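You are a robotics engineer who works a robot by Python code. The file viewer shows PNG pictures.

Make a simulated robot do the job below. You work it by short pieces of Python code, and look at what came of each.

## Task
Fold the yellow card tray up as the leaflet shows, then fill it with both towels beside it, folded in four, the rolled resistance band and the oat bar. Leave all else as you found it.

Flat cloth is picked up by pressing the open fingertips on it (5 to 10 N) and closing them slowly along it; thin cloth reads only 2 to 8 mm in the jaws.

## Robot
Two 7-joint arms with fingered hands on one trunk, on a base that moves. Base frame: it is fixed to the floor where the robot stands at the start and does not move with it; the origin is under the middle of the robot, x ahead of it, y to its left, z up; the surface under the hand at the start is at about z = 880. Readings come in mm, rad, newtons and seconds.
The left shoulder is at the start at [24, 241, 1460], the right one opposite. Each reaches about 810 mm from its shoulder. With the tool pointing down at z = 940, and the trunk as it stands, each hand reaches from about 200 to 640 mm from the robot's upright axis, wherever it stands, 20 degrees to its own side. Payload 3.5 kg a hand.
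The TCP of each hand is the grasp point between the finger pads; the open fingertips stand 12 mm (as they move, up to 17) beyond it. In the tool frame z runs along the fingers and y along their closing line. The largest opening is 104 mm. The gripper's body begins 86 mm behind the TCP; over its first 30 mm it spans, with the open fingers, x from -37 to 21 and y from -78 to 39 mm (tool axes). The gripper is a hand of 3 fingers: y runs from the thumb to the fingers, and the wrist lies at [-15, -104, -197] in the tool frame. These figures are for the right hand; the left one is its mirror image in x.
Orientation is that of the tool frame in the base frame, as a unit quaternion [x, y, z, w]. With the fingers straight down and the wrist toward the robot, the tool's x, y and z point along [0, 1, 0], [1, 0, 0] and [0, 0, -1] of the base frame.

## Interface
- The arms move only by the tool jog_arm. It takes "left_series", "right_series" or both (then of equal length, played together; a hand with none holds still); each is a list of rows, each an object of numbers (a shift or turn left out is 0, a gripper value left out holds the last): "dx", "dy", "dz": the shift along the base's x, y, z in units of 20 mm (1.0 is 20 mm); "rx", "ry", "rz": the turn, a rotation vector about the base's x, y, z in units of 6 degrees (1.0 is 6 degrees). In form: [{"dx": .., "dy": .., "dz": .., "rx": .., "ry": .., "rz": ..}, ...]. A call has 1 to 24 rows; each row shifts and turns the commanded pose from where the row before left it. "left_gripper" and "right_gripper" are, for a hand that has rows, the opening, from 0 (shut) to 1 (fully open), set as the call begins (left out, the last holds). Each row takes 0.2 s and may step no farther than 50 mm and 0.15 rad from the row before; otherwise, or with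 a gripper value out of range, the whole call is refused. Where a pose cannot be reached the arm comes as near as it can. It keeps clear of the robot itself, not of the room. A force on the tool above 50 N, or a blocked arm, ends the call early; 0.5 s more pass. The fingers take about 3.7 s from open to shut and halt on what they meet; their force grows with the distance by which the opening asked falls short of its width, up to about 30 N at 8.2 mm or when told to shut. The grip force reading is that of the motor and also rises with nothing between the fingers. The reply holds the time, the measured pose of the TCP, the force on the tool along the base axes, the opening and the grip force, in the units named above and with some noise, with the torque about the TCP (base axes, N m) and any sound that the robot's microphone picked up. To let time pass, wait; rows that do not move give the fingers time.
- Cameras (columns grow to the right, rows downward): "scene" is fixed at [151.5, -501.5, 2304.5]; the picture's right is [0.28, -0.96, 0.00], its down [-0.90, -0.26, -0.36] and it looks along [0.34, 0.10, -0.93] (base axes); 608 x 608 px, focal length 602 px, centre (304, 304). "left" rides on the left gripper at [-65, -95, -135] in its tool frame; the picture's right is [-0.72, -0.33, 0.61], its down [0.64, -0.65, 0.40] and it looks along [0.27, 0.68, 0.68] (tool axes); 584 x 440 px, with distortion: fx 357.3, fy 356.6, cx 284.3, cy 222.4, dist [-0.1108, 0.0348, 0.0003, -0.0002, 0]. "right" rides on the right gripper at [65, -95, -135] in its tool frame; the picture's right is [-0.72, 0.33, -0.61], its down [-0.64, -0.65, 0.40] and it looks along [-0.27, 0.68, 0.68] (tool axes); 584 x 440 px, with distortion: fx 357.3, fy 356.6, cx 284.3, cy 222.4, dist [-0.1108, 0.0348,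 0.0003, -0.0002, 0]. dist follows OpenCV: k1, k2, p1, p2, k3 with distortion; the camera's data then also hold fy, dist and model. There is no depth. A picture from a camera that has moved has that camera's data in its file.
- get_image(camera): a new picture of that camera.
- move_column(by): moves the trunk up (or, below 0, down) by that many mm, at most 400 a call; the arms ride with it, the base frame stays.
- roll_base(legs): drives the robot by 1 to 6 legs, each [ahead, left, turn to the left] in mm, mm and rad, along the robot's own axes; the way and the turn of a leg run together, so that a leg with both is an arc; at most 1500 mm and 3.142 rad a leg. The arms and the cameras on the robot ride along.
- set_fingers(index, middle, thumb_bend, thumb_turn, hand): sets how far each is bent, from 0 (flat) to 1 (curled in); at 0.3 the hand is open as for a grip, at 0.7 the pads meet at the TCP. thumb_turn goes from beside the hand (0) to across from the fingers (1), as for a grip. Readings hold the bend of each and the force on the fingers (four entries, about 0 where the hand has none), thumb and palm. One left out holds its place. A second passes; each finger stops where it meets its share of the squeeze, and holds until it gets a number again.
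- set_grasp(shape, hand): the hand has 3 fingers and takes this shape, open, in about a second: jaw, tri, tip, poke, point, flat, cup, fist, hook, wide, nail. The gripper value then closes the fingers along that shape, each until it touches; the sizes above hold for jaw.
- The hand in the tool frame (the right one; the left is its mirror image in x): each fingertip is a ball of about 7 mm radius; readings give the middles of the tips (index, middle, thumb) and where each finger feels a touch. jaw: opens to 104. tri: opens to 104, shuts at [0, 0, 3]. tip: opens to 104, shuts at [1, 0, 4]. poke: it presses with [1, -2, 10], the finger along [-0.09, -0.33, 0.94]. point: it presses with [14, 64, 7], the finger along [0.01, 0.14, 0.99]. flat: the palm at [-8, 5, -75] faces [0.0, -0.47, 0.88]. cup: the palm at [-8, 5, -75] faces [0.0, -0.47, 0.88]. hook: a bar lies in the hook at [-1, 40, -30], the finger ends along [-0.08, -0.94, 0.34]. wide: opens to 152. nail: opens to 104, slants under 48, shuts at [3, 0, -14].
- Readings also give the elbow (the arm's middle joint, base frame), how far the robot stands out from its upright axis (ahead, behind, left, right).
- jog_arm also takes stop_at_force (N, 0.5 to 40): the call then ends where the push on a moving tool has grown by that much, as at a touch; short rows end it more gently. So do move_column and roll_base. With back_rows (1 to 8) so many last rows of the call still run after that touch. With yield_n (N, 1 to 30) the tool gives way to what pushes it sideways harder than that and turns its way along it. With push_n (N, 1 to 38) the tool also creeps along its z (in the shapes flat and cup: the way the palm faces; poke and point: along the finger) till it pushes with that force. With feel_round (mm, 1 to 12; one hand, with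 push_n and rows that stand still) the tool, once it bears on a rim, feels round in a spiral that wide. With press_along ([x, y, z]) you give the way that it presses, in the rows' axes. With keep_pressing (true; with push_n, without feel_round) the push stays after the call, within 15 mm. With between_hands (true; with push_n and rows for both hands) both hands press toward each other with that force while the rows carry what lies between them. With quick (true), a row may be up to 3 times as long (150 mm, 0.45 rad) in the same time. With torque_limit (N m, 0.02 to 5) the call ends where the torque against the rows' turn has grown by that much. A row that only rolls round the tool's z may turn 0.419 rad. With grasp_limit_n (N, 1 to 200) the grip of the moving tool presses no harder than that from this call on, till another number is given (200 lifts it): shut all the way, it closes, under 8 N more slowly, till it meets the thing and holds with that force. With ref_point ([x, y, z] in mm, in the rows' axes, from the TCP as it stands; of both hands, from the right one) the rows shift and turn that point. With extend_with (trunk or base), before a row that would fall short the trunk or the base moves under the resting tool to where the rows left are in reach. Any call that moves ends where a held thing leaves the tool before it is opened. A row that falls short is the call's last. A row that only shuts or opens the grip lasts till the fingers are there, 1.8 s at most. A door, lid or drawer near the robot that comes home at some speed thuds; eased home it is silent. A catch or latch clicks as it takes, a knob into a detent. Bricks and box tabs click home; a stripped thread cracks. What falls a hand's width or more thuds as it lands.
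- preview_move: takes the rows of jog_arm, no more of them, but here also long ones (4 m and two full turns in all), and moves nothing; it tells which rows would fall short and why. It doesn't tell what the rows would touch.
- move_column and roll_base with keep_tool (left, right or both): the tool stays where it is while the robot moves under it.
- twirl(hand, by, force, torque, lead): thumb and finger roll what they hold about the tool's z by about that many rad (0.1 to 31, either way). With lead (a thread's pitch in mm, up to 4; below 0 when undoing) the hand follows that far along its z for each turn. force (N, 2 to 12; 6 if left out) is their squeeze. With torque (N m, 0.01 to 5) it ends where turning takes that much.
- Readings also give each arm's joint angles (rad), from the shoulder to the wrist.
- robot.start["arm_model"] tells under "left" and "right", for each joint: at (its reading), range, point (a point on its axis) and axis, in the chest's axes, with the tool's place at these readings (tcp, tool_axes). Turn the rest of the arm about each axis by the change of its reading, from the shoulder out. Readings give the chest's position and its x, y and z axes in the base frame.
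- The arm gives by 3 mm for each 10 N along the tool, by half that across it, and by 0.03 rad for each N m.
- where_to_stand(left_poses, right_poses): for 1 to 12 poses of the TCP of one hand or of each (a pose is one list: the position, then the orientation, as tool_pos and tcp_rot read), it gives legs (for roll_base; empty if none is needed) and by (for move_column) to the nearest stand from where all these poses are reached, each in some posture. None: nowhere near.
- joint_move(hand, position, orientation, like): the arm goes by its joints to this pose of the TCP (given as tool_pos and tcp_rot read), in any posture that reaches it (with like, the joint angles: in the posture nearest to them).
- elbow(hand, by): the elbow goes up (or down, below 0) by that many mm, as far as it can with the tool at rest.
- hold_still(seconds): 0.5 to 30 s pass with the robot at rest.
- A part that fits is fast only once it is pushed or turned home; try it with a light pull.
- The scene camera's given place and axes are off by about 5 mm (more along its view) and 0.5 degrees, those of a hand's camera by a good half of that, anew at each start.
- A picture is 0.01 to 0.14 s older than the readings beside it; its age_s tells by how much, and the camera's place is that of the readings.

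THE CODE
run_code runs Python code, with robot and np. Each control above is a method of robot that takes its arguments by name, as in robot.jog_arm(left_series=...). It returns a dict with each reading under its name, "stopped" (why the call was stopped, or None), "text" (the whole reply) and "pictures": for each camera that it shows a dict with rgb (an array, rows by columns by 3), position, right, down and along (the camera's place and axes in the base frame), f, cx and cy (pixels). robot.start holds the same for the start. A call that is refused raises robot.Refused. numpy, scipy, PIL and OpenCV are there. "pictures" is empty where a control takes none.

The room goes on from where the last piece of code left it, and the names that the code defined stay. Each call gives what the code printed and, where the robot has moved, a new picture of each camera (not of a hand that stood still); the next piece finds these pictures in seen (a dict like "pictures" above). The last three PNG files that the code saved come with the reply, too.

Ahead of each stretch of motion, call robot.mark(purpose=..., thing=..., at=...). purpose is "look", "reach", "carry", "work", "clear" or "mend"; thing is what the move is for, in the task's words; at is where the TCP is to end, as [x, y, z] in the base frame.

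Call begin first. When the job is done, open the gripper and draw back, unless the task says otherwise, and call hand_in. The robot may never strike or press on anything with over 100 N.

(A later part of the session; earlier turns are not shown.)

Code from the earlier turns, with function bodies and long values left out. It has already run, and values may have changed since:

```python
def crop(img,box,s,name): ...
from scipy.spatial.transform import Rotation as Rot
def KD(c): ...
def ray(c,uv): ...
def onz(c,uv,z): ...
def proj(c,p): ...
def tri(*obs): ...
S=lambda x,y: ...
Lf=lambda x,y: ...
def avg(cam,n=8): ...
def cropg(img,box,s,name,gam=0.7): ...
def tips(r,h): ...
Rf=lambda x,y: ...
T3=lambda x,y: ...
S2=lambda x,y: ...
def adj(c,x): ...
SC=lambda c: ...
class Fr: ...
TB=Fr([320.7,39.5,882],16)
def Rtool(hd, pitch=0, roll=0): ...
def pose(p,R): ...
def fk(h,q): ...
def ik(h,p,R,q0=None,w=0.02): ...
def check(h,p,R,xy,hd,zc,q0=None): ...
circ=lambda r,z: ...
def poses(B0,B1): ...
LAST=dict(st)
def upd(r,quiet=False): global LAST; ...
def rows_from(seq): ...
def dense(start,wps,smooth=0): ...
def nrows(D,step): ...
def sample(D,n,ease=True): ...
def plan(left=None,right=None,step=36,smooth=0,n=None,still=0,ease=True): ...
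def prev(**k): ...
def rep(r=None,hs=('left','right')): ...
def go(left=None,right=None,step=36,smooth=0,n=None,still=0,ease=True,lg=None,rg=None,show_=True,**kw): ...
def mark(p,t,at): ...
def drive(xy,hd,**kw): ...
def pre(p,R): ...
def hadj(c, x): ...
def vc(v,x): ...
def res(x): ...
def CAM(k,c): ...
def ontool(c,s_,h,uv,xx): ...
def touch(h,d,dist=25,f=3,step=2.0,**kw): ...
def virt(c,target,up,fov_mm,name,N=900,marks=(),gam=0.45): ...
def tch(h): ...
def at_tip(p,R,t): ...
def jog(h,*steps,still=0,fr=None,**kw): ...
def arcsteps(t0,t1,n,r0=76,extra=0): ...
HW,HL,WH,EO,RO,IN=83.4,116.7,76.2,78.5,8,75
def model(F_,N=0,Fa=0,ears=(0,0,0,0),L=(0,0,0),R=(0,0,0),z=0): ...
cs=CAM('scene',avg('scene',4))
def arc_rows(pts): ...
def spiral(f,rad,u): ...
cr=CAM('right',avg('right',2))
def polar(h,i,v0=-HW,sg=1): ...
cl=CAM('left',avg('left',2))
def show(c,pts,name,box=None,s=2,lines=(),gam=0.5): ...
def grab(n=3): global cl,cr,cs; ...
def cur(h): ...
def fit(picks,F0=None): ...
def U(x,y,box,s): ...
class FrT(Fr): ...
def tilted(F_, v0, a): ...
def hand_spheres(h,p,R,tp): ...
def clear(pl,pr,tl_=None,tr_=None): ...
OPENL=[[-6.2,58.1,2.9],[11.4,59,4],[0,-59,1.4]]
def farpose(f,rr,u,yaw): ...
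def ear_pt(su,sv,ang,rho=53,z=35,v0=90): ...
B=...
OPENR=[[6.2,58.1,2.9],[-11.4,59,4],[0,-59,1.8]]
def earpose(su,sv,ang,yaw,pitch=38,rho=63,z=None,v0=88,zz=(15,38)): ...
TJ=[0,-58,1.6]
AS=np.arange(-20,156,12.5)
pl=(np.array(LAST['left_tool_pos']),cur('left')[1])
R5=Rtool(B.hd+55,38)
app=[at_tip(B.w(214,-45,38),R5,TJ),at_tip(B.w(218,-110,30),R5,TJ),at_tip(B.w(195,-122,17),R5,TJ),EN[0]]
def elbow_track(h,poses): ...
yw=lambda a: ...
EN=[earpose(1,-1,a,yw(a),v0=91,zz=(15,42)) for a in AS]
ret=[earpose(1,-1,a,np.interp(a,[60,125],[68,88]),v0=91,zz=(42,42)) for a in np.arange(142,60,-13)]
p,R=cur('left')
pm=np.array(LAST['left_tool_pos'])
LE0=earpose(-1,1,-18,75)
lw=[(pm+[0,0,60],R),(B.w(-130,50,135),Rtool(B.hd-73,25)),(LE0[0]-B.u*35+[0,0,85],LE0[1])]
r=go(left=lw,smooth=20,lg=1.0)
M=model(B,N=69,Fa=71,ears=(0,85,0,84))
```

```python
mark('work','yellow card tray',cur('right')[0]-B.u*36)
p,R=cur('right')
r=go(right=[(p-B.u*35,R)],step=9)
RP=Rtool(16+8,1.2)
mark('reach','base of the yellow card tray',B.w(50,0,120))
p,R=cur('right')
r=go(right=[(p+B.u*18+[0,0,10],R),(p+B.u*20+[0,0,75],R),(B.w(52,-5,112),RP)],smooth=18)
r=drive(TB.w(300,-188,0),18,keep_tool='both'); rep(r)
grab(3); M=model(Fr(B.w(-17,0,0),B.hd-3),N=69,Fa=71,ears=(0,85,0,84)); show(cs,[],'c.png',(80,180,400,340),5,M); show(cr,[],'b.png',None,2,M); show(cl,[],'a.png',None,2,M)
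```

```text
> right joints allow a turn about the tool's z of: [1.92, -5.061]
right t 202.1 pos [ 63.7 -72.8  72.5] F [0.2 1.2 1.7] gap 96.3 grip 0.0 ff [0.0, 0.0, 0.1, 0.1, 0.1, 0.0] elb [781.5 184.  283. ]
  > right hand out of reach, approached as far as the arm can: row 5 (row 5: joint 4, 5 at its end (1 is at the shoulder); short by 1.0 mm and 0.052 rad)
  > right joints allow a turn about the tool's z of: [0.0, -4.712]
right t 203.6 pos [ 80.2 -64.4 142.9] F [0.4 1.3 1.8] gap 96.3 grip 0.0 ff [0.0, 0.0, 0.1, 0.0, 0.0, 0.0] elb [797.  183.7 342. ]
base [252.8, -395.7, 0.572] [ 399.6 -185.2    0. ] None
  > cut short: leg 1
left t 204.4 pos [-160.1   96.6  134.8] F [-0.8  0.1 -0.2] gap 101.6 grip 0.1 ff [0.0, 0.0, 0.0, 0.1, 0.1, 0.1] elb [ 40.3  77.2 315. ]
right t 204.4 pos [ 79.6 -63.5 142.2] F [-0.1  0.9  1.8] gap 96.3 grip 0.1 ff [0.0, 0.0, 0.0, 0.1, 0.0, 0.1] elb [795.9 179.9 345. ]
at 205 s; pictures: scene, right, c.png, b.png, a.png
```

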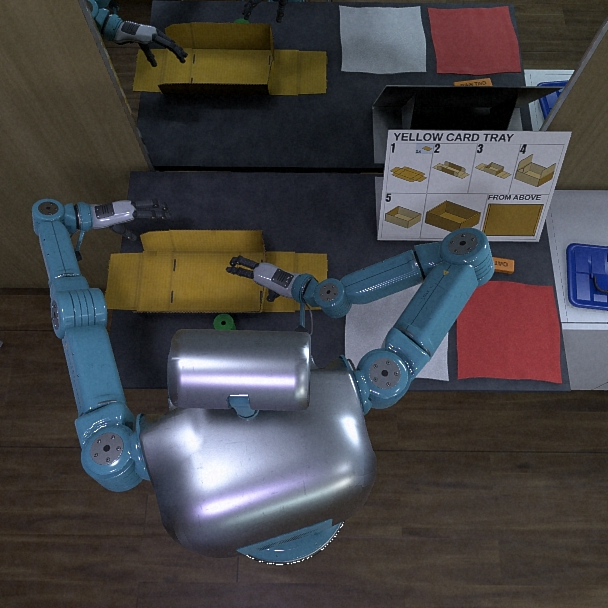

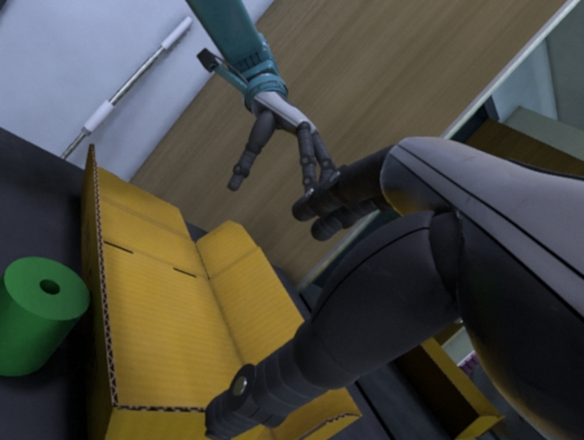

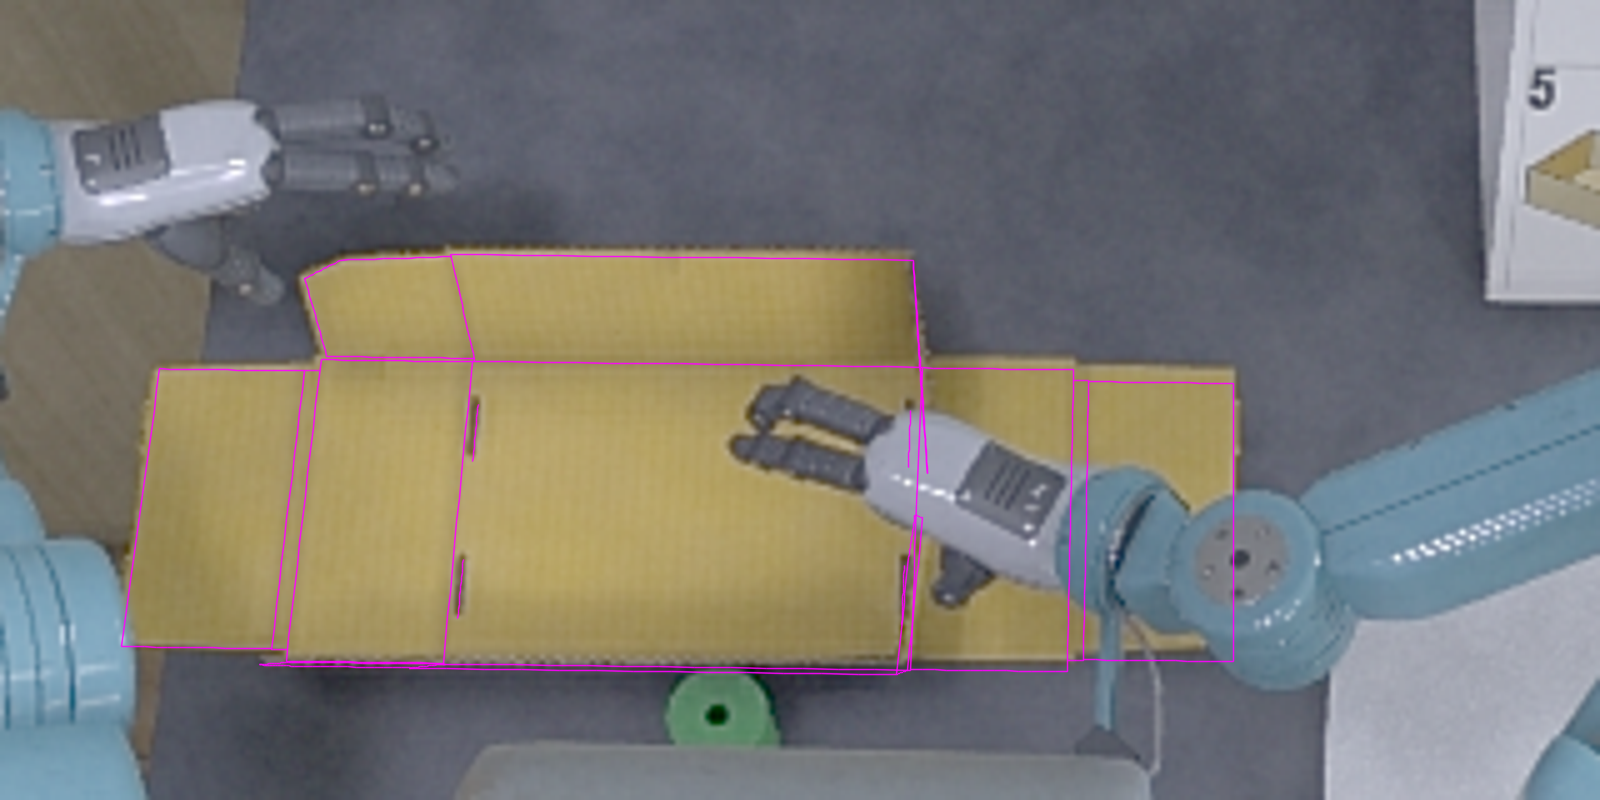

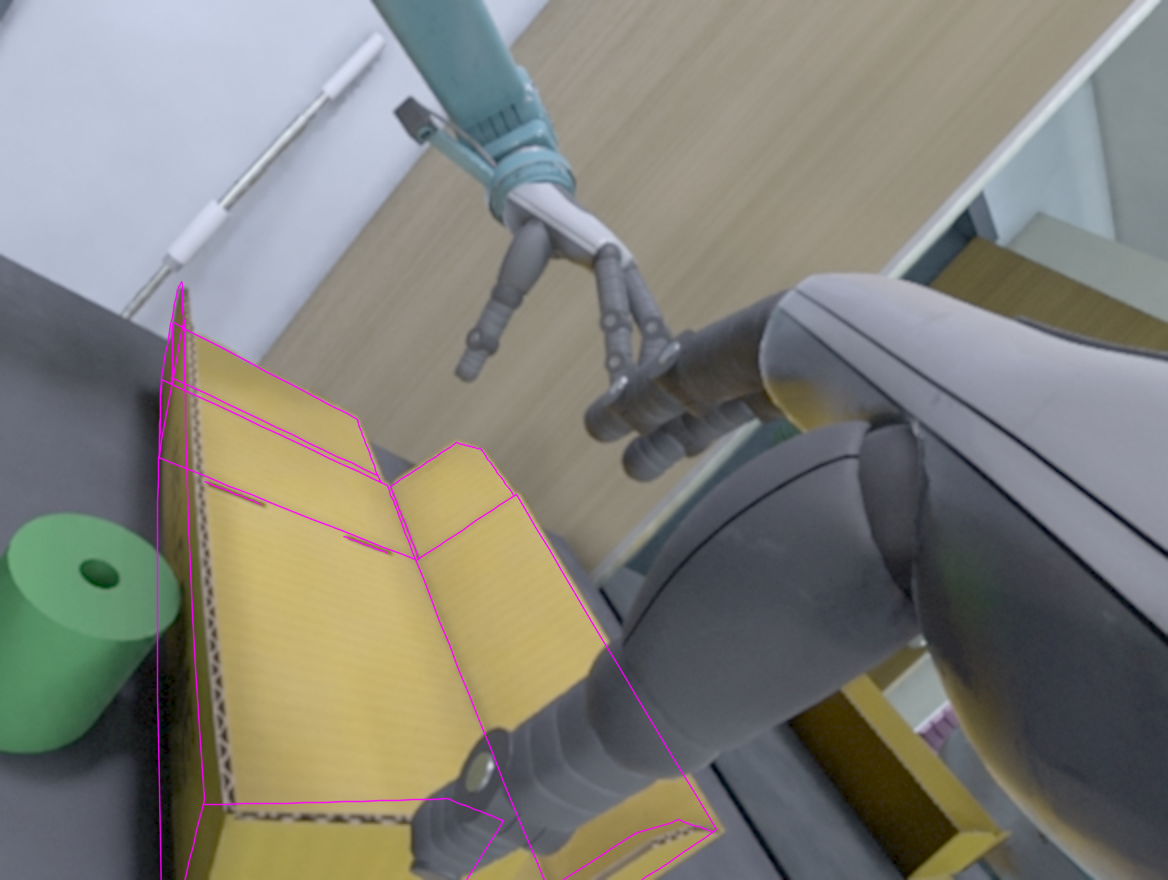

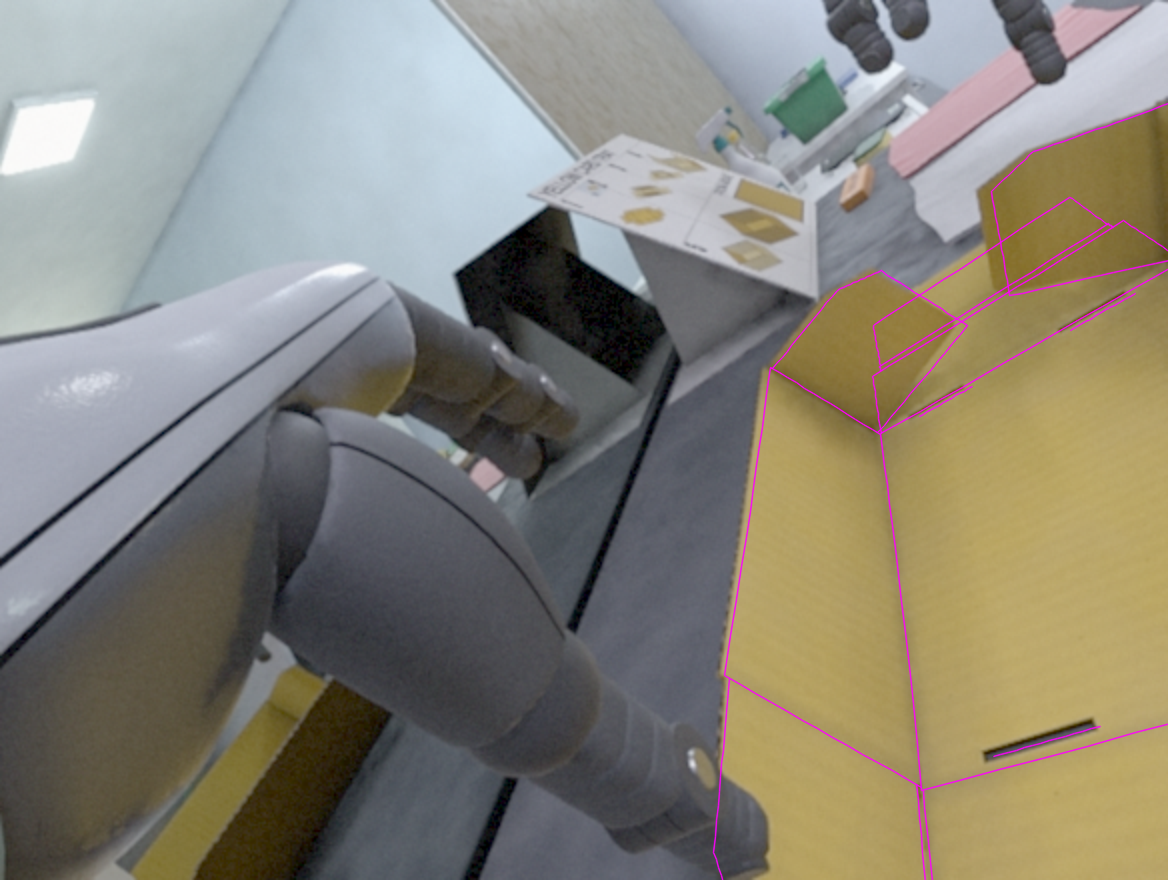

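```python
grab(6)
B1=Fr(B.w(-17,3,0),B.hd-2.2)
print(TB.l(B1.o),B1.hd)
md=model(B1,69,71,(0,85,0,84))
show(cs,[],'a.png',(80,180,340,340),5,md)
show(cl,[],'b.png',None,2,md)
show(cr,[],'c.png',None,2,md)
print(LAST['text'])
```

```text
[256.2 273.9   0. ] 16.02780506827131
clock: 204.4
left_tool_pos: [698.7, 33.9, 1016.8]
left_tcp_rot: [0.918, 0.279, 0.073, 0.273]
left_ft_force: [-0.2, 0.8, -0.2]
left_ft_torque: [-0.12, -0.03, -0.05]
left_finger_gap: 101.6
left_grip_force: 0.1
left_shape: jaw
left_bend: [0.3, 0.31, 0.33, 0.97]
left_finger forces: [0.0, 0.0, 0.0, 0.1, 0.1, 0.1]
left_fingertips: [[-5.9, 58.4, 2.3], [11.7, 57.2, 4.2], [-0.2, -59.3, 1.6]]
left_joint angles: [1.463, 0.141, -0.485, 0.051, 1.714, -1.618, -1.745]
left_elbow: [406.0, 22.0, 1197.0]
right_tool_pos: [621.6, -243.8, 1024.2]
right_tcp_rot: [0.109, 0.949, 0.294, 0.015]
right_ft_force: [0.8, 0.4, 1.8]
right_ft_torque: [-0.23, 0.09, 0.13]
right_finger_gap: 96.3
right_grip_force: 0.1
right_shape: jaw
right_bend: [0.31, 0.3, 0.33, 0.97]
right_finger forces: [0.0, 0.0, 0.0, 0.1, 0.0, 0.1]
right_fingertips: [[6.0, 59.2, 2.2], [-10.6, 59.2, 4.3], [0.0, -59.8, 1.1]]
right_joint angles: [1.712, 1.014, -2.129, 2.506, 2.852, 0.721, -1.415]
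right_elbow: [713.0, -676.0, 1227.0]
trunk travel left (down, up): [-331.0, 423.0]
robot x, y, heading: [252.8, -395.7, 0.572]
stands out: [670.0, 240.0, 360.0, 550.0]
chest position: [283.2, -376.8, 1237.1]
chest axes: [[0.8372, 0.5369, -0.1043], [-0.5399, 0.8417, -0.0003], [0.0876, 0.0566, 0.9945]]
cut short: leg 1
at 207 s; pictures: a.png, b.png, c.png
```

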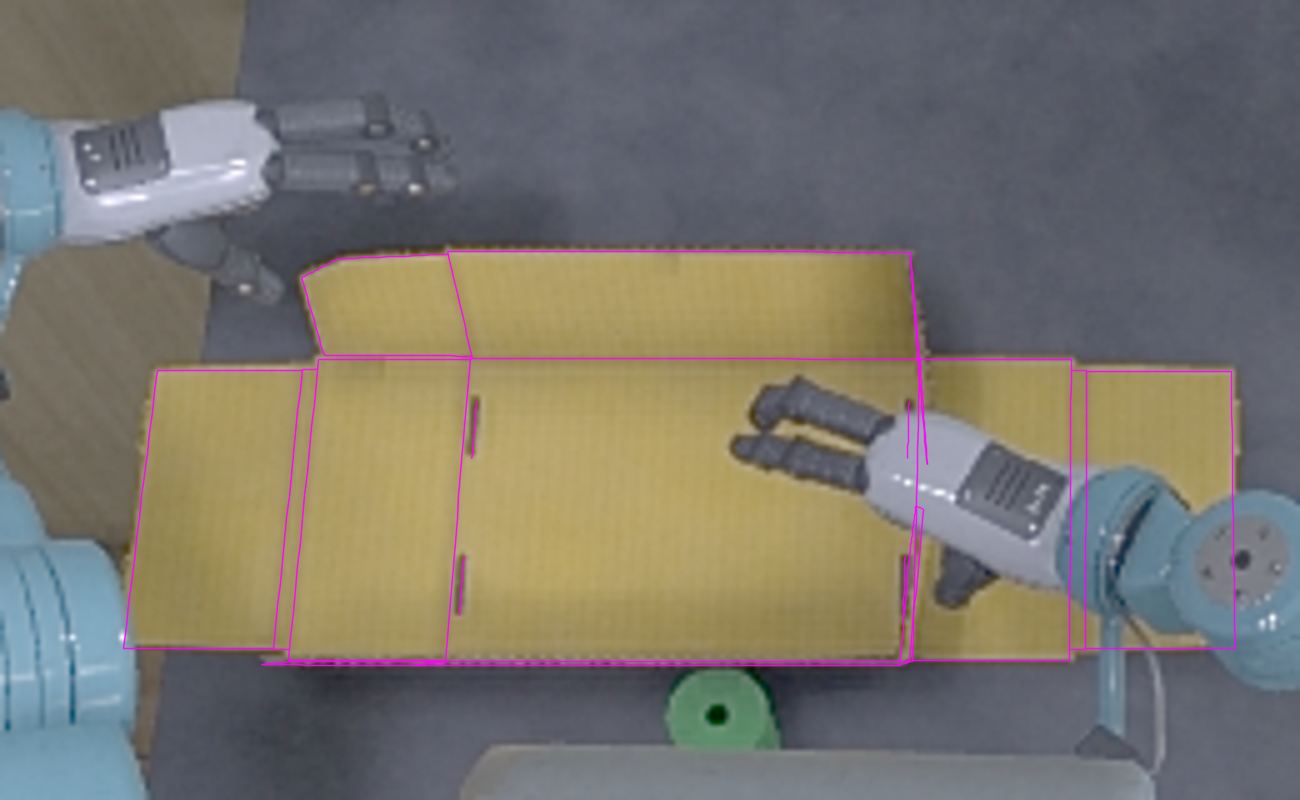

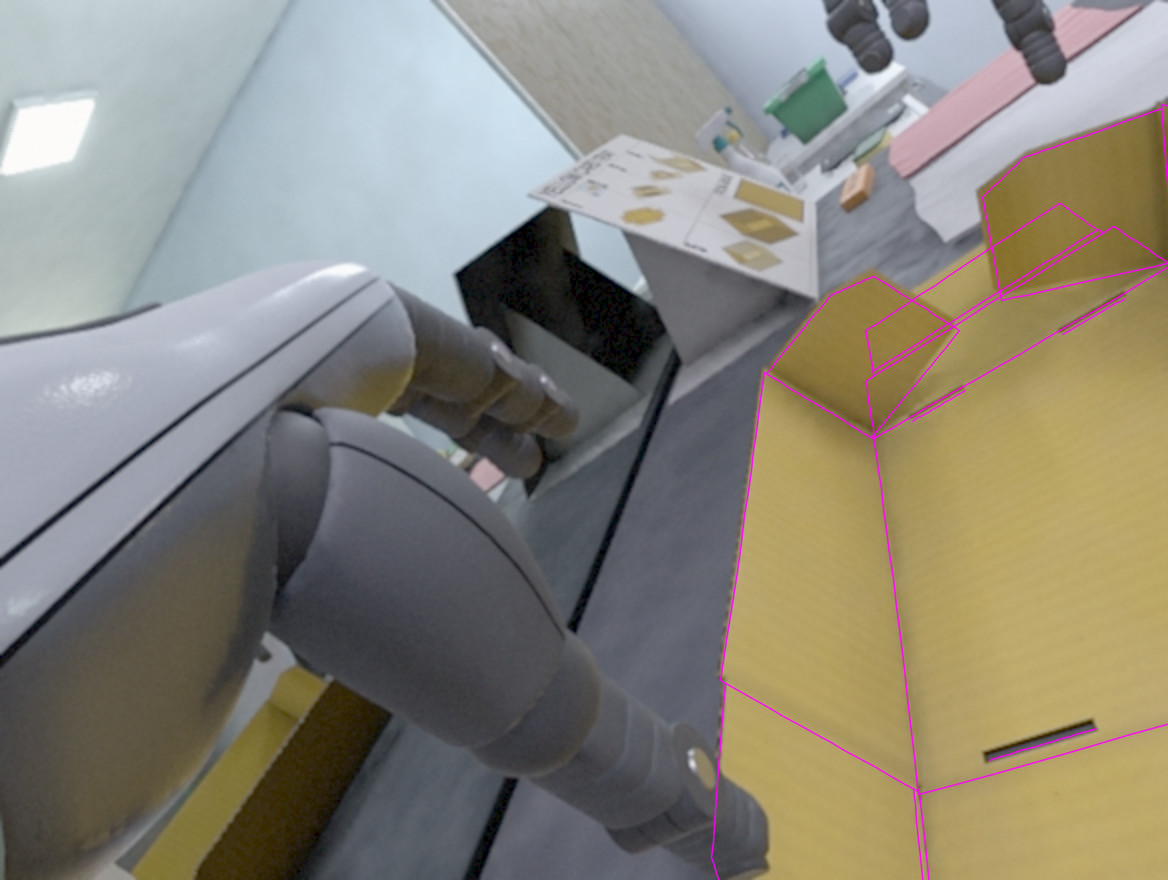

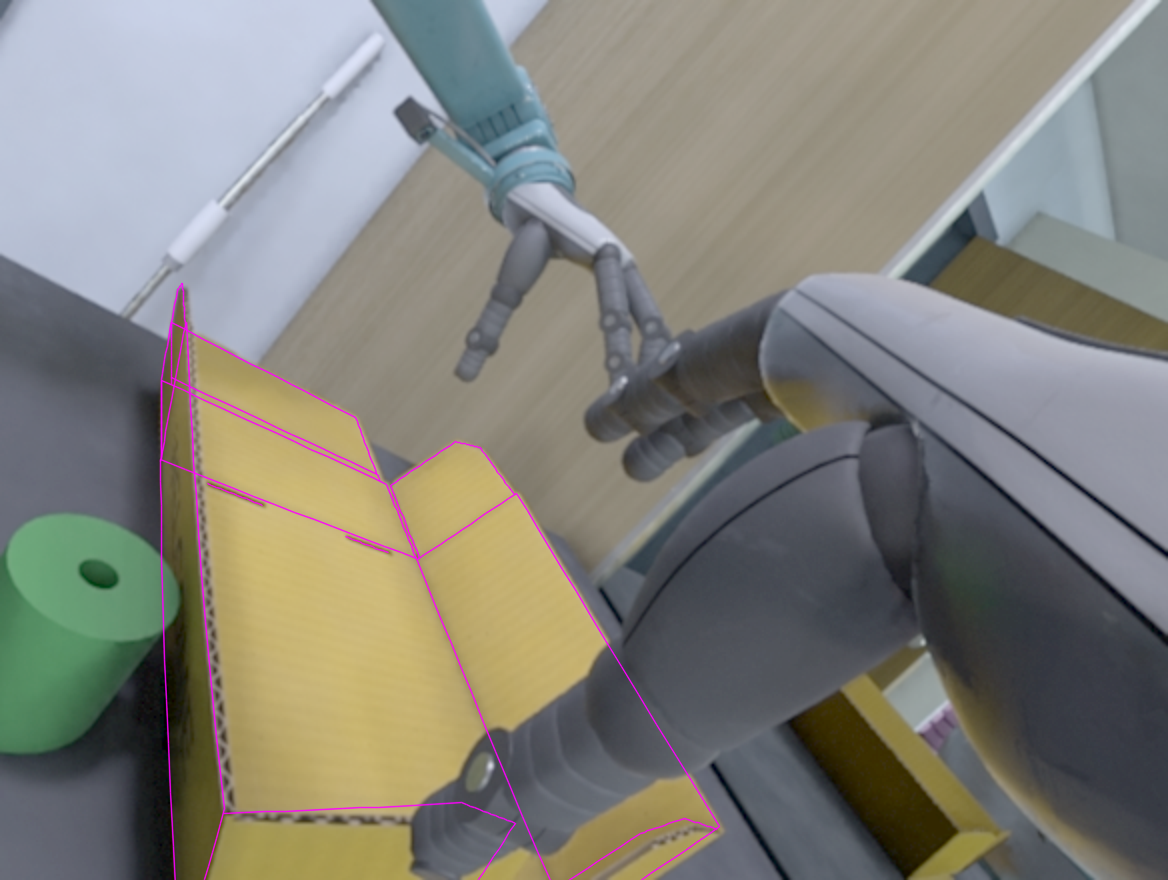

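```python
B=B1; FRM=B
C=np.array(LAST['chest axes']).T; o=np.array(LAST['chest position'])
q0=np.array(LAST['right_joint angles'])
def sweep(h,q0,q1,n=9):
    C=np.array(LAST['chest axes']).T; o=np.array(LAST['chest position'])
    for t in np.linspace(0,1,n):
        q=q0+(q1-q0)*t; p,R,pts=fk(h,q); p=C@p+o; R=C@R
        tp=p+np.array(LAST[h+'_fingertips'])@R.T
        print(round(t,2),'tcp',B.l(p),'min tip z',B.l(tp)[:,2].min().round(),'elb',TB.l(C@pts[3]+o),'cam',B.l(p+R@np.array([65 if h=='right' else -65,-95,-135])))
for z in (130,):
    p=B.w(72,-10,z); R=Rtool(B.hd+10,1.2)
    for qq in ([0.3,0.6,-0.5,1.9,0.4,-1.2,0.5],[1.0,0.8,-1.2,2.0,0.,-1.2,1.0]):
        q1,e,a,pts=ik('right',C.T@(p-o),C.T@R,qq); print(q1.round(2),e,a)
        sweep('right',q0,q1)
```

```text
[ 1.2  0.4 -1.2  2.1  0.5 -2.   1.4] 0.07353058945020462 0.03228379511177936
0.0 tcp [ 99.4 -62.3 142. ] min tip z 107.0 elb [795.7 179.9 344.6] cam [ 204.9 -191.3  202.6]
0.12 tcp [  44.3 -137.2  180.4] min tip z 140.0 elb [774.4 194.  335.1] cam [ 197.3 -212.8  228.8]
0.25 tcp [  34.6 -210.   187.3] min tip z 149.0 elb [752.3 205.4 323.4] cam [ 202.4 -224.9  242.9]
0.38 tcp [  48.7 -250.3  164.3] min tip z 134.0 elb [729.8 214.1 309.8] cam [ 202.6 -226.   249.2]
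0.5 tcp [  63.3 -246.8  128. ] min tip z 113.0 elb [707.1 219.8 294.6] cam [ 188.2 -223.   251.6]
0.62 tcp [  66.2 -205.9   98.3] min tip z 89.0 elb [684.4 222.4 278.2] cam [ 157.2 -218.6  250. ]
0.75 tcp [  60.2 -142.4   88.6] min tip z 72.0 elb [661.9 222.  261.1] cam [ 112.1 -205.7  246. ]
0.88 tcp [ 57.6 -72.2 101.6] min tip z 89.0 elb [639.9 218.6 243.6] cam [  61.9 -173.1  247.4]
1.0 tcp [ 72.   -9.9 130. ] min tip z 127.0 elb [618.5 212.3 226.1] cam [  25.1 -117.5  263. ]
[ 1.2  0.4 -1.2  2.1  0.5 -2.   1.4] 0.030952963579028263 0.011947706508165335
0.0 tcp [ 99.4 -62.3 142. ] min tip z 107.0 elb [795.7 179.9 344.6] cam [ 204.9 -191.3  202.6]
0.12 tcp [  44.3 -137.2  180.4] min tip z 140.0 elb [774.4 194.  335.2] cam [ 197.3 -212.8  228.9]
0.25 tcp [  34.6 -210.   187.3] min tip z 149.0 elb [752.3 205.4 323.5] cam [ 202.4 -224.9  242.9]
0.38 tcp [  48.8 -250.3  164.3] min tip z 134.0 elb [729.8 214.1 309.9] cam [ 202.6 -226.   249.3]
0.5 tcp [  63.4 -246.8  127.9] min tip z 113.0 elb [707.1 219.8 294.7] cam [ 188.2 -223.   251.7]
0.62 tcp [  66.3 -205.9   98.2] min tip z 89.0 elb [684.4 222.4 278.4] cam [ 157.2 -218.6  250. ]
0.75 tcp [  60.3 -142.4   88.6] min tip z 72.0 elb [661.9 222.1 261.3] cam [ 112.1 -205.7  246. ]
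0.88 tcp [ 57.7 -72.2 101.5] min tip z 89.0 elb [639.9 218.7 243.8] cam [  61.9 -173.2  247.4]
1.0 tcp [ 72.   -9.9 130. ] min tip z 127.0 elb [618.5 212.4 226.3] cam [  25.  -117.6  263. ]
at 207 s; pictures: none, as the robot has not moved
```

```python
def check2(h,p,R,s,d,hd,dz=0,q0=None):
    x0,y0,h0=LAST['robot x, y, heading']
    Rb=Rot.from_euler('z',hd-np.degrees(h0),degrees=True).as_matrix()
    C=Rb@np.array(LAST['chest axes']).T; xy=TB.w(s,d,0)
    o=Rb@(np.array(LAST['chest position'])-[x0,y0,0])+[xy[0],xy[1],dz]
    q,e,a,pts=ik(h,C.T@(p-o),C.T@R,q0,0.005); return q,e,a,pts@C.T+o
def flappose(ang,r,pitch,yaw=-70,v=-20,tip=None,off=8):
    a=np.radians(ang); tip=TJ if tip is None else tip
    return at_tip(B.w(-HL-r*np.cos(a)-off*np.sin(a),v,r*np.sin(a)-off*np.cos(a)),Rtool(B.hd+yaw,pitch),tip)
PL={'far0':earpose(-1,1,-18,75),'far90':earpose(-1,1,90,60),'far150':earpose(-1,1,150,48),'near0':earpose(-1,-1,-20,55,v0=91),'near155':earpose(-1,-1,155,88,v0=91,zz=(15,42)),
    'fl0':flappose(-4,185,45),'fl45':flappose(45,145,40),'fl90':flappose(90,140,30),'roll':(B.w(-117,0,90),Rtool(B.hd-88,55)),'pinch':(B.w(-112,0,35),Rtool(B.hd-88,0))}
PR={'pin':(B.w(72,0,9.7),Rtool(B.hd+10,1.2)),'pinh':(B.w(72,0,150),Rtool(B.hd+10,1.2))}
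for s,hd in ((300,18),(240,18),(200,16),(220,6),(160,6)):
    print('stand',s,hd)
    for h,P in(('left',PL),('right',PR)):
        for k,(p,R) in P.items():
            q,e,a,pts=check2(h,p,R,s,-188,hd,0,[0.9,0.5,-0.8,1.5,0.3,-1.2,0.5])
            print('  ',h,k,q.round(2).tolist(),round(e,1),round(a,1),'elb',TB.l(pts[3]).round())
```

```text
stand 300 18
   left far0 [0.87, 0.23, 0.0, 0.83, 1.47, -1.51, -1.52] 0.0 0.0 elb [-19.  81. 161.]
   left far90 [0.41, 0.39, -0.21, 1.72, 1.44, -1.01, -0.93] 0.0 0.0 elb [-54. -33.  93.]
   left far150 [1.01, 0.75, -1.29, 1.73, 0.64, -0.16, 0.45] 0.0 0.0 elb [-134.   46.  211.]
   left near0 [-0.16, 0.37, 0.18, 2.15, 1.48, -1.1, -1.02] 0.0 0.0 elb [ -53. -189.   75.]
   left near155 [0.38, 0.31, -0.26, 1.81, 1.59, -1.38, -1.07] 0.0 0.0 elb [-32. -38.  82.]
   left fl0 [0.43, 0.38, 0.39, 1.17, 1.65, -1.75, -1.54] 0.0 0.0 elb [-68. -31. 100.]
   left fl45 [0.42, 0.39, 0.23, 1.73, 1.64, -1.57, -1.01] 0.0 0.0 elb [-66. -33.  99.]
   left fl90 [0.6, 0.54, -0.25, 1.96, 1.48, -1.27, -0.59] 0.0 0.0 elb [-95.   4. 135.]
   left roll [0.56, 0.18, 0.18, 1.26, 1.73, -1.79, -1.39] 0.0 0.0 elb [-7. 12. 99.]
   left pinch [0.8, 0.53, -0.62, 1.62, 1.34, -1.51, -0.91] 0.0 0.0 elb [-85.  45. 161.]
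   right pin [0.65, 0.28, -0.93, 1.95, 0.12, -1.58, 0.85] 0.0 0.0 elb [595.  47. 109.]
   right pinh [0.96, 0.22, -0.84, 2.08, 0.38, -1.96, 0.89] 0.0 0.0 elb [575. 116. 172.]
stand 240 18
   left far0 [0.82, 0.16, -0.07, 0.94, 1.46, -1.4, -1.43] 0.0 0.0 elb [-54.  76. 147.]
   left far90 [0.49, 0.42, -0.46, 1.75, 1.36, -0.8, -0.78] 0.0 0.0 elb [-117.  -16.  102.]
   left far150 [0.88, 0.55, -1.11, 1.71, 0.6, -0.33, 0.32] 0.0 0.0 elb [-145.   52.  168.]
   left near0 [0.47, 1.15, -1.04, 2.22, 0.34, -0.05, 0.52] 0.0 0.0 elb [-269.  -84.  221.]
   left near155 [0.44, 0.27, -0.43, 1.8, 1.51, -1.23, -1.01] 0.0 0.0 elb [-75. -22.  84.]
   left fl0 [0.35, 0.3, 0.31, 1.36, 1.64, -1.62, -1.46] 0.0 0.0 elb [-102.  -49.   82.]
   left fl45 [0.39, 0.38, 0.07, 1.84, 1.59, -1.4, -0.93] 0.0 0.0 elb [-120.  -38.   93.]
   left fl90 [0.7, 0.52, -0.47, 1.98, 1.37, -1.12, -0.45] 0.0 0.0 elb [-145.   26.  144.]
   left roll [0.52, 0.11, 0.08, 1.35, 1.7, -1.66, -1.37] 0.0 0.0 elb [-43.   5.  90.]
   left pinch [0.85, 0.42, -0.72, 1.61, 1.27, -1.46, -0.8] 0.0 0.0 elb [-114.   63.  159.]
   right pin [0.61, 0.46, -0.85, 2.06, 0.22, -1.53, 0.82] 0.0 0.0 elb [588.  30. 117.]
   right pinh [0.91, 0.39, -0.74, 2.19, 0.48, -1.93, 0.84] 0.0 0.0 elb [569. 100. 170.]
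stand 200 16
   left far0 [0.77, 0.14, -0.12, 1.05, 1.45, -1.33, -1.36] 0.0 0.0 elb [-80.  75. 135.]
   left far90 [0.57, 0.5, -0.67, 1.78, 1.29, -0.61, -0.6] 0.0 0.0 elb [-170.   11.  120.]
   left far150 [0.81, 0.46, -1.03, 1.7, 0.49, -0.42, 0.34] 0.0 0.0 elb [-152.   62.  148.]
   left near0 [0.36, 1.03, -0.94, 2.26, 0.3, -0.2, 0.49] 0.0 0.0 elb [-287.  -72.  188.]
   left near155 [0.46, 0.27, -0.52, 1.81, 1.46, -1.12, -0.95] 0.0 0.0 elb [-105.   -6.   85.]
   left fl0 [0.27, 0.27, 0.28, 1.49, 1.63, -1.54, -1.41] 0.0 0.0 elb [-126.  -57.   72.]
   left fl45 [0.36, 0.4, -0.01, 1.92, 1.55, -1.28, -0.87] 0.0 0.0 elb [-158.  -35.   91.]
   left fl90 [0.75, 0.53, -0.59, 2.01, 1.29, -1.03, -0.33] 0.0 0.0 elb [-178.   48.  152.]
   left roll [0.47, 0.09, 0.04, 1.42, 1.68, -1.58, -1.35] 0.0 0.0 elb [-67.   4.  83.]
   left pinch [0.86, 0.39, -0.77, 1.62, 1.23, -1.43, -0.71] 0.0 0.0 elb [-135.   79.  158.]
   right pin [0.6, 0.54, -0.82, 2.07, 0.3, -1.46, 0.78] 0.0 0.0 elb [579.  12. 126.]
   right pinh [0.9, 0.49, -0.7, 2.21, 0.57, -1.86, 0.8] 0.0 0.0 elb [567.  79. 177.]
stand 220 6
   left far0 [0.57, 0.33, 0.06, 1.29, 1.51, -1.35, -1.28] 0.0 0.0 elb [-77.  77. 111.]
   left far90 [0.92, 1.06, -1.29, 1.95, 0.5, -0.05, 0.59] 0.0 0.0 elb [-228.   82.  241.]
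   left far150 [0.61, 0.71, -0.84, 1.91, 0.39, -0.43, 0.46] 0.0 0.0 elb [-160.   73.  150.]
   left near0 [-0.33, 1.11, -0.3, 2.35, 0.24, -0.09, 0.49] 0.0 0.0 elb [-275.  -79.  214.]
   left near155 [0.26, 0.44, -0.3, 2.0, 1.51, -1.09, -0.93] 0.0 0.0 elb [-112.   -1.   84.]
   left fl0 [0.49, 1.33, -1.1, 1.57, 0.17, 0.87, 0.78] 0.0 0.0 elb [-281.    7.  268.]
   left fl45 [0.16, 0.36, 0.38, 2.04, 1.57, -1.44, -0.88] 0.0 0.0 elb [-114.  -29.   77.]
   left fl90 [0.51, 0.79, -0.34, 2.19, 1.35, -0.96, -0.29] 0.0 0.0 elb [-191.   55.  162.]
   left roll [0.32, 0.17, 0.28, 1.59, 1.73, -1.63, -1.29] 0.0 0.0 elb [-50.   7.  70.]
   left pinch [0.71, 0.69, -0.65, 1.84, 1.31, -1.35, -0.64] 0.0 0.0 elb [-155.   95.  165.]
   right pin [0.72, 0.29, -0.95, 1.87, 0.27, -1.44, 0.69] 0.0 0.0 elb [564.  -6. 122.]
   right pinh [0.99, 0.23, -0.84, 2.01, 0.5, -1.8, 0.72] 0.0 0.0 elb [558.  56. 180.]
stand 160 6
   left far0 [0.58, 0.27, -0.06, 1.33, 1.47, -1.23, -1.22] 0.0 0.0 elb [-116.   80.  108.]
   left far90 [0.81, 0.85, -1.13, 1.93, 0.58, -0.23, 0.42] 0.0 0.0 elb [-247.   95.  195.]
   left far150 [0.64, 0.51, -0.85, 1.83, 0.29, -0.53, 0.46] 0.0 0.0 elb [-166.   85.  128.]
   left near0 [-0.05, 0.95, -0.59, 2.37, 0.11, -0.31, 0.54] 0.0 0.0 elb [-300.  -55.  164.]
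   left near155 [0.41, 0.42, -0.55, 1.94, 1.41, -0.92, -0.82] 0.0 0.0 elb [-156.   33.   91.]
   left fl0 [0.53, 1.26, -1.11, 1.7, 0.16, 0.68, 0.77] 0.0 0.0 elb [-331.   16.  252.]
   left fl45 [0.16, 0.44, 0.14, 2.11, 1.5, -1.19, -0.78] 0.0 0.0 elb [-189.  -25.   84.]
   left fl90 [0.73, 0.75, -0.65, 2.16, 1.16, -0.86, -0.07] 0.0 0.0 elb [-230.   95.  179.]
   left roll [0.32, 0.13, 0.13, 1.63, 1.68, -1.48, -1.29] 0.0 0.0 elb [-92.   6.  67.]
   left pinch [0.8, 0.55, -0.76, 1.78, 1.21, -1.34, -0.54] 0.0 0.0 elb [-173.  117.  160.]
   right pin [0.7, 0.46, -0.88, 1.93, 0.38, -1.37, 0.64] 0.0 0.0 elb [549. -25. 131.]
   right pinh [0.98, 0.41, -0.77, 2.06, 0.62, -1.74, 0.67] 0.0 0.0 elb [548.  34. 186.]
at 207 s; pictures: none, as the robot has not moved
```

```python
mark('reach','left ears of the yellow tray',earpose(-1,1,-18,75)[0])
r=drive(TB.w(285,-188,0),18); rep(r)
C=np.array(LAST['chest axes']).T; o=np.array(LAST['chest position'])
q0=np.array(LAST['right_joint angles'])
p=B.w(72,-10,140); R=Rtool(B.hd+10,1.2)
q1,e,a,pts=ik('right',C.T@(p-o),C.T@R,[1.0,0.5,-1.0,2.0,0.5,-1.7,0.9]); print(q1.round(2),e,a)
sweep('right',q0,q1)
```

```text
base [219.3, -289.5, 0.309] [ 288.3 -188.2    0. ] None
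left t 208.6 pos [-107.5  141.8  135.2] F [-0.7  0.2 -0.9] gap 101.6 grip 0.0 ff [0.1, 0.0, 0.0, 0.1, 0.1, 0.1] elb [  8.4 158.1 315. ]
right t 208.6 pos [ 90.9 -67.1 142.6] F [-0.6  0.7  1.2] gap 96.3 grip 0.0 ff [0.1, 0.1, 0.0, 0.0, 0.0, 0.1] elb [765.4  62.7 345. ]
[ 1.1  0.3 -1.   2.1  0.5 -1.9  1.1] 0.005840823774053049 0.0018142058729487733
0.0 tcp [ 91.  -67.6 142.4] min tip z 108.0 elb [764.7  63.  344.7] cam [ 160.1 -219.4  203. ]
0.12 tcp [  16.4 -124.5  185.3] min tip z 144.0 elb [747.3  82.3 332.4] cam [ 145.6 -238.3  227.8]
0.25 tcp [ -15.2 -190.9  197.9] min tip z 156.0 elb [728.5  98.7 317.3] cam [ 145.9 -252.   240.2]
0.38 tcp [ -17.4 -232.6  180.5] min tip z 145.0 elb [708.7 111.8 299.8] cam [ 146.6 -253.6  245. ]
0.5 tcp [  -9.2 -232.5  148.6] min tip z 125.0 elb [688.  121.4 280.4] cam [ 137.4 -246.4  247.6]
0.62 tcp [  -1.2 -193.2  122.3] min tip z 112.0 elb [666.7 127.3 259.7] cam [ 114.9 -233.9  250.1]
0.75 tcp [   9.  -130.2  113.8] min tip z 109.0 elb [645.1 129.5 238.3] cam [  81.5 -212.9  253.1]
0.88 tcp [ 31.  -63.  123.2] min tip z 118.0 elb [623.4 128.  216.6] cam [  45.8 -175.2  259.8]
1.0 tcp [ 72. -10. 140.] min tip z 137.0 elb [601.6 122.8 195.2] cam [  25.  -117.6  273. ]
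at 209 s; pictures: scene, right, left
```

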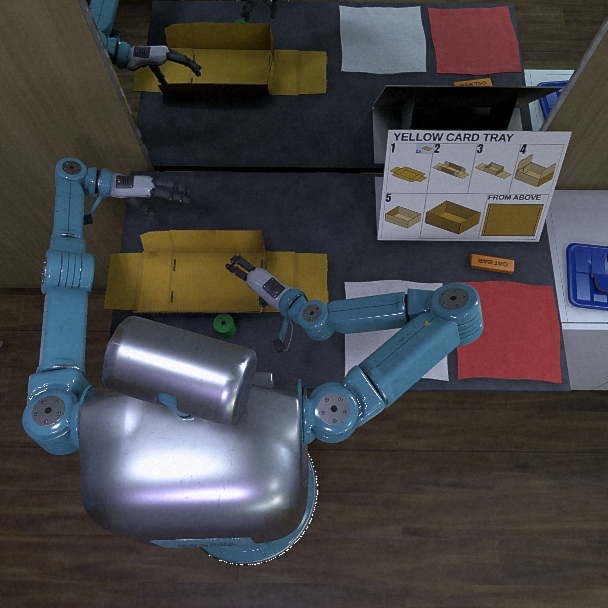

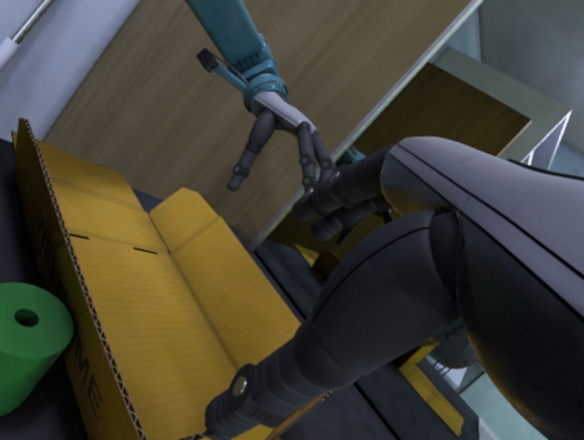

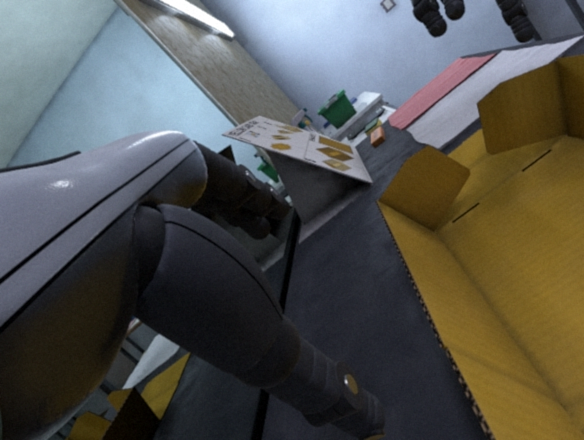

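```python
p=B.w(70,-2,140); R=Rtool(B.hd+10,1.2)
q1,e,a,pts=ik('right',C.T@(p-o),C.T@R,[1.0,0.5,-1.0,2.0,0.5,-1.7,0.9])
mark('reach','yellow tray floor (to hold it down)',B.w(70,0,9.7))
r=upd(robot.joint_move(hand='right',position=p.tolist(),orientation=Rot.from_matrix(R).as_quat().tolist(),like=q1.tolist())); rep(r); print(LAST['right_joint angles'])
pin=(B.w(70,0,14),R)
e0=earpose(-1,1,-18,75)
WL=[(e0[0]+[0,0,70],e0[1]),e0]
prev(left=WL,right=[pin],smooth=20)
print(B.l(tips(LAST,'left')), B.l(e0[0]))
print(clear(earpose(-1,1,150,48),pin,OPENL,OPENR),clear(earpose(-1,-1,155,88,v0=91,zz=(15,42)),pin,OPENL,OPENR))
```

```text
left t 212.2 pos [-107.1  141.8  135.5] F [-0.7  0.1 -0.6] gap 101.6 grip 0.2 ff [0.0, 0.1, 0.1, 0.0, 0.0, 0.0] elb [  7.4 158.4 315. ]
right t 212.2 pos [ 70.2  -2.  140. ] F [-0.   0.2  0.3] gap 96.3 grip 0.0 ff [0.0, 0.1, 0.1, 0.1, 0.0, 0.0] elb [605.1 127.6 205. ]
[1.087, 0.367, -1.016, 2.11, 0.532, -1.843, 1.077]
preview 5 left hand would fall short: row 1, 2, 3, 4, 5 (row 1: joint 4 at its end (1 is at the shoulder); short by 8.0 mm and 0.052 rad; another posture of the arm reaches the last pose; with extend_with the robot looks for a place from which the rows are in reach)
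left fingertips at the last pose, as now bent (base frame): [[752.0, -16.0, 968.0], [767.0, -7.0, 966.0], [709.0, 67.0, 896.0]]
right fingertips at the last pose, as now bent (base frame): [[724.0, -167.0, 895.0], [732.0, -182.0, 893.0], [620.0, -225.0, 894.0]]
[[ -56.6  138.6  165.3]
 [ -57.3  156.2  162.7]
 [-156.   138.8  102. ]] [-132.2  119.    52. ]
(np.float64(66.3), 8, 7) (np.float64(9.0), 7, 3)
at 212 s; pictures: scene, right
```

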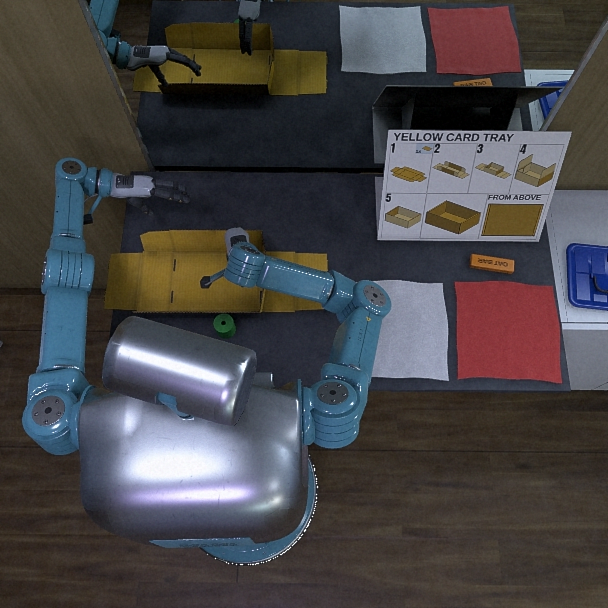

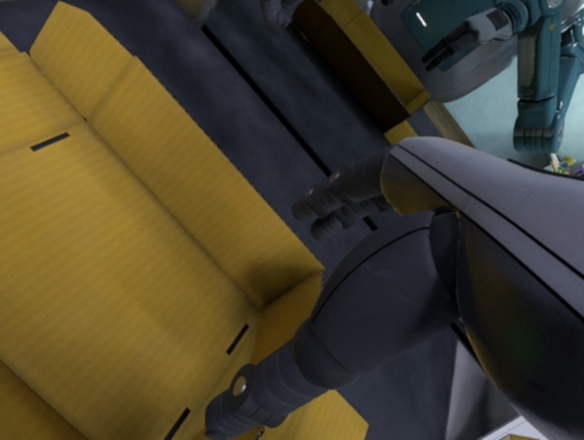

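```python
C=np.array(LAST['chest axes']).T; o=np.array(LAST['chest position'])
q0=np.array(LAST['left_joint angles'])
p=e0[0]+22*B.v+[0,0,68]; R=e0[1]
q1,e,a,pts=ik('left',C.T@(p-o),C.T@R,[1.0,0.3,-0.3,0.9,1.47,-1.5,-1.5]); print(q0,q1.round(2),e,a)
sweep('left',q0,q1,6)
for t in np.linspace(0,1,6):
    pp,RR,_=fk('left',q0+(q1-q0)*t); print(B.l(C@pp+o+np.array(LAST['left_fingertips'])@(C@RR).T).round().tolist())
```

```text
[ 1.5  0.1 -0.5  0.1  1.7 -1.6 -1.7] [ 1.   0.3 -0.2  0.9  1.6 -1.4 -1.4] 0.003242356157190961 0.0012683437907213264
0.0 tcp [-106.5  141.6  135.5] min tip z 102.0 elb [  8.4 158.7 314.9] cam [-256.6   71.4  198.9]
0.2 tcp [-102.9  144.8  127.1] min tip z 93.0 elb [ -2.  152.4 287.5] cam [-252.8   71.4  187.3]
0.4 tcp [-103.7  146.6  121.6] min tip z 86.0 elb [-12.3 143.2 260.9] cam [-252.3   67.9  178.5]
0.6 tcp [-109.1  146.9  118.7] min tip z 82.0 elb [-22.4 131.2 235.5] cam [-254.9   61.1  172.4]
0.8 tcp [-118.8  145.1  118.2] min tip z 81.0 elb [-32.5 116.6 211.6] cam [-260.4   50.9  168.9]
1.0 tcp [-132.2  141.   120. ] min tip z 82.0 elb [-42.4  99.6 189.5] cam [-268.    37.3  167.9]
[[-56.0, 138.0, 165.0], [-57.0, 156.0, 163.0], [-155.0, 139.0, 102.0]]
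[[-53.0, 143.0, 158.0], [-54.0, 160.0, 155.0], [-151.0, 141.0, 93.0]]
[[-54.0, 146.0, 154.0], [-56.0, 164.0, 151.0], [-151.0, 141.0, 86.0]]
[[-60.0, 148.0, 152.0], [-63.0, 166.0, 149.0], [-155.0, 139.0, 82.0]]
[[-71.0, 149.0, 152.0], [-74.0, 166.0, 149.0], [-164.0, 135.0, 81.0]]
[[-85.0, 148.0, 154.0], [-89.0, 165.0, 152.0], [-176.0, 129.0, 82.0]]
at 212 s; pictures: none, as the robot has not moved
```

```python
mark('reach','far left ear of the yellow tray',e0[0])
r=upd(robot.joint_move(hand='left',position=p.tolist(),orientation=Rot.from_matrix(R).as_quat().tolist(),like=q1.tolist())); rep(r,['left']); print(LAST['left_joint angles'])
WL=[(e0[0]+18*B.v+[0,0,10],e0[1]),(e0[0]+4*B.v,e0[1])]
prev(left=WL,right=[pin],smooth=10,step=24)
print(elbow_track('right',[pin]))
```

```text
left t 214.1 pos [-132.7  141.   120.2] F [-0.6  0.7 -0.7] gap 101.6 grip 0.2 ff [0.0, 0.1, 0.1, 0.0, 0.1, 0.0] elb [-41.4 100.6 189. ]
[0.984, 0.283, -0.148, 0.883, 1.578, -1.466, -1.354]
preview 7 every row is in reach
left fingertips at the last pose, as now bent (base frame): [[756.0, -15.0, 968.0], [771.0, -6.0, 966.0], [713.0, 68.0, 896.0]]
right fingertips at the last pose, as now bent (base frame): [[724.0, -168.0, 895.0], [732.0, -183.0, 893.0], [620.0, -226.0, 894.0]]
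[[622.2  86.6 157.4   0. ]]
at 214 s; pictures: scene, left
```

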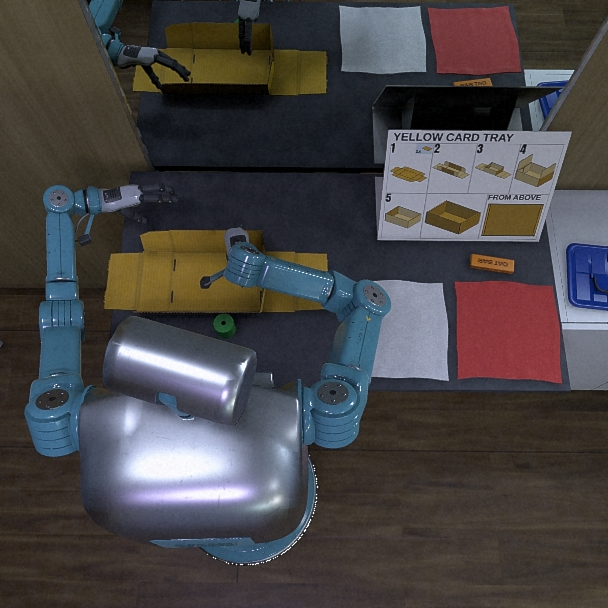

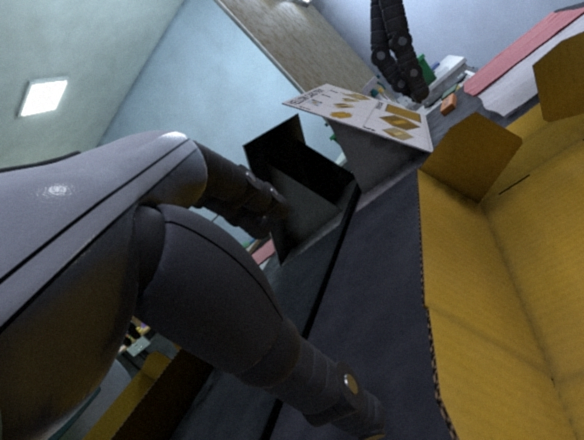

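```python
pin=(B.w(68,0,14),Rtool(B.hd+19,1.2))
print(clear(earpose(-1,-1,155,88,v0=91,zz=(15,42)),pin,OPENL,OPENR))
r=go(left=WL,right=[pin],smooth=10,step=24)
mark('work','yellow tray (hold it down)',B.w(68,0,9.7))
r=upd(robot.jog_arm(right_series=[{'dx':0.}]*7,push_n=22,keep_pressing=True)); rep(r); tch('right')
```

```text
(np.float64(13.6), 10, 5)
  > left joints allow a turn about the tool's z of: [0.175, -3.84]
  > right joints allow a turn about the tool's z of: [0.873, -3.665]
left t 218.0 pos [-132.   122.8   51.8] F [-0.3  0.6 -0.3] gap 101.6 grip 0.0 ff [0.0, 0.0, 0.1, 0.0, 0.1, 0.0] elb [-36.4  81.5 162. ]
right t 218.0 pos [68.3 -0.8 13.5] F [0.1 0.6 0.5] gap 96.3 grip 0.1 ff [0.0, 0.0, 0.0, 0.0, 0.1, 0.1] elb [633.2  84.  161. ]
  > right joints allow a turn about the tool's z of: [0.873, -3.665]
left t 219.8 pos [-131.8  121.6   52.6] F [-0.4  0.6 -0.6] gap 101.6 grip 0.0 ff [0.0, 0.0, 0.0, 0.0, 0.1, 0.1] elb [-36.4  81.5 163. ]
right t 219.8 pos [67.4  0.4  9.9] F [ 2.9 -4.  22.1] gap 101.1 grip 0.0 ff [0.0, 12.2, 0.0, 0.1, 9.0, 0.0] elb [633.3  80.9 158. ]
['right_touch: [-, [-9.5, 62.6, 11.1], [0.2, -61.6, 6.7]]'] [[6.0, 59.2, 2.2], [-11.4, 59.6, 4.7], [0.1, -60.4, 0.1]] 
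[[ 42.6  54.6   9.9]
 [ 58.9  60.7   7.5]
 [ 86.7 -56.7   7.5]]
at 220 s; pictures: scene, right, left
```

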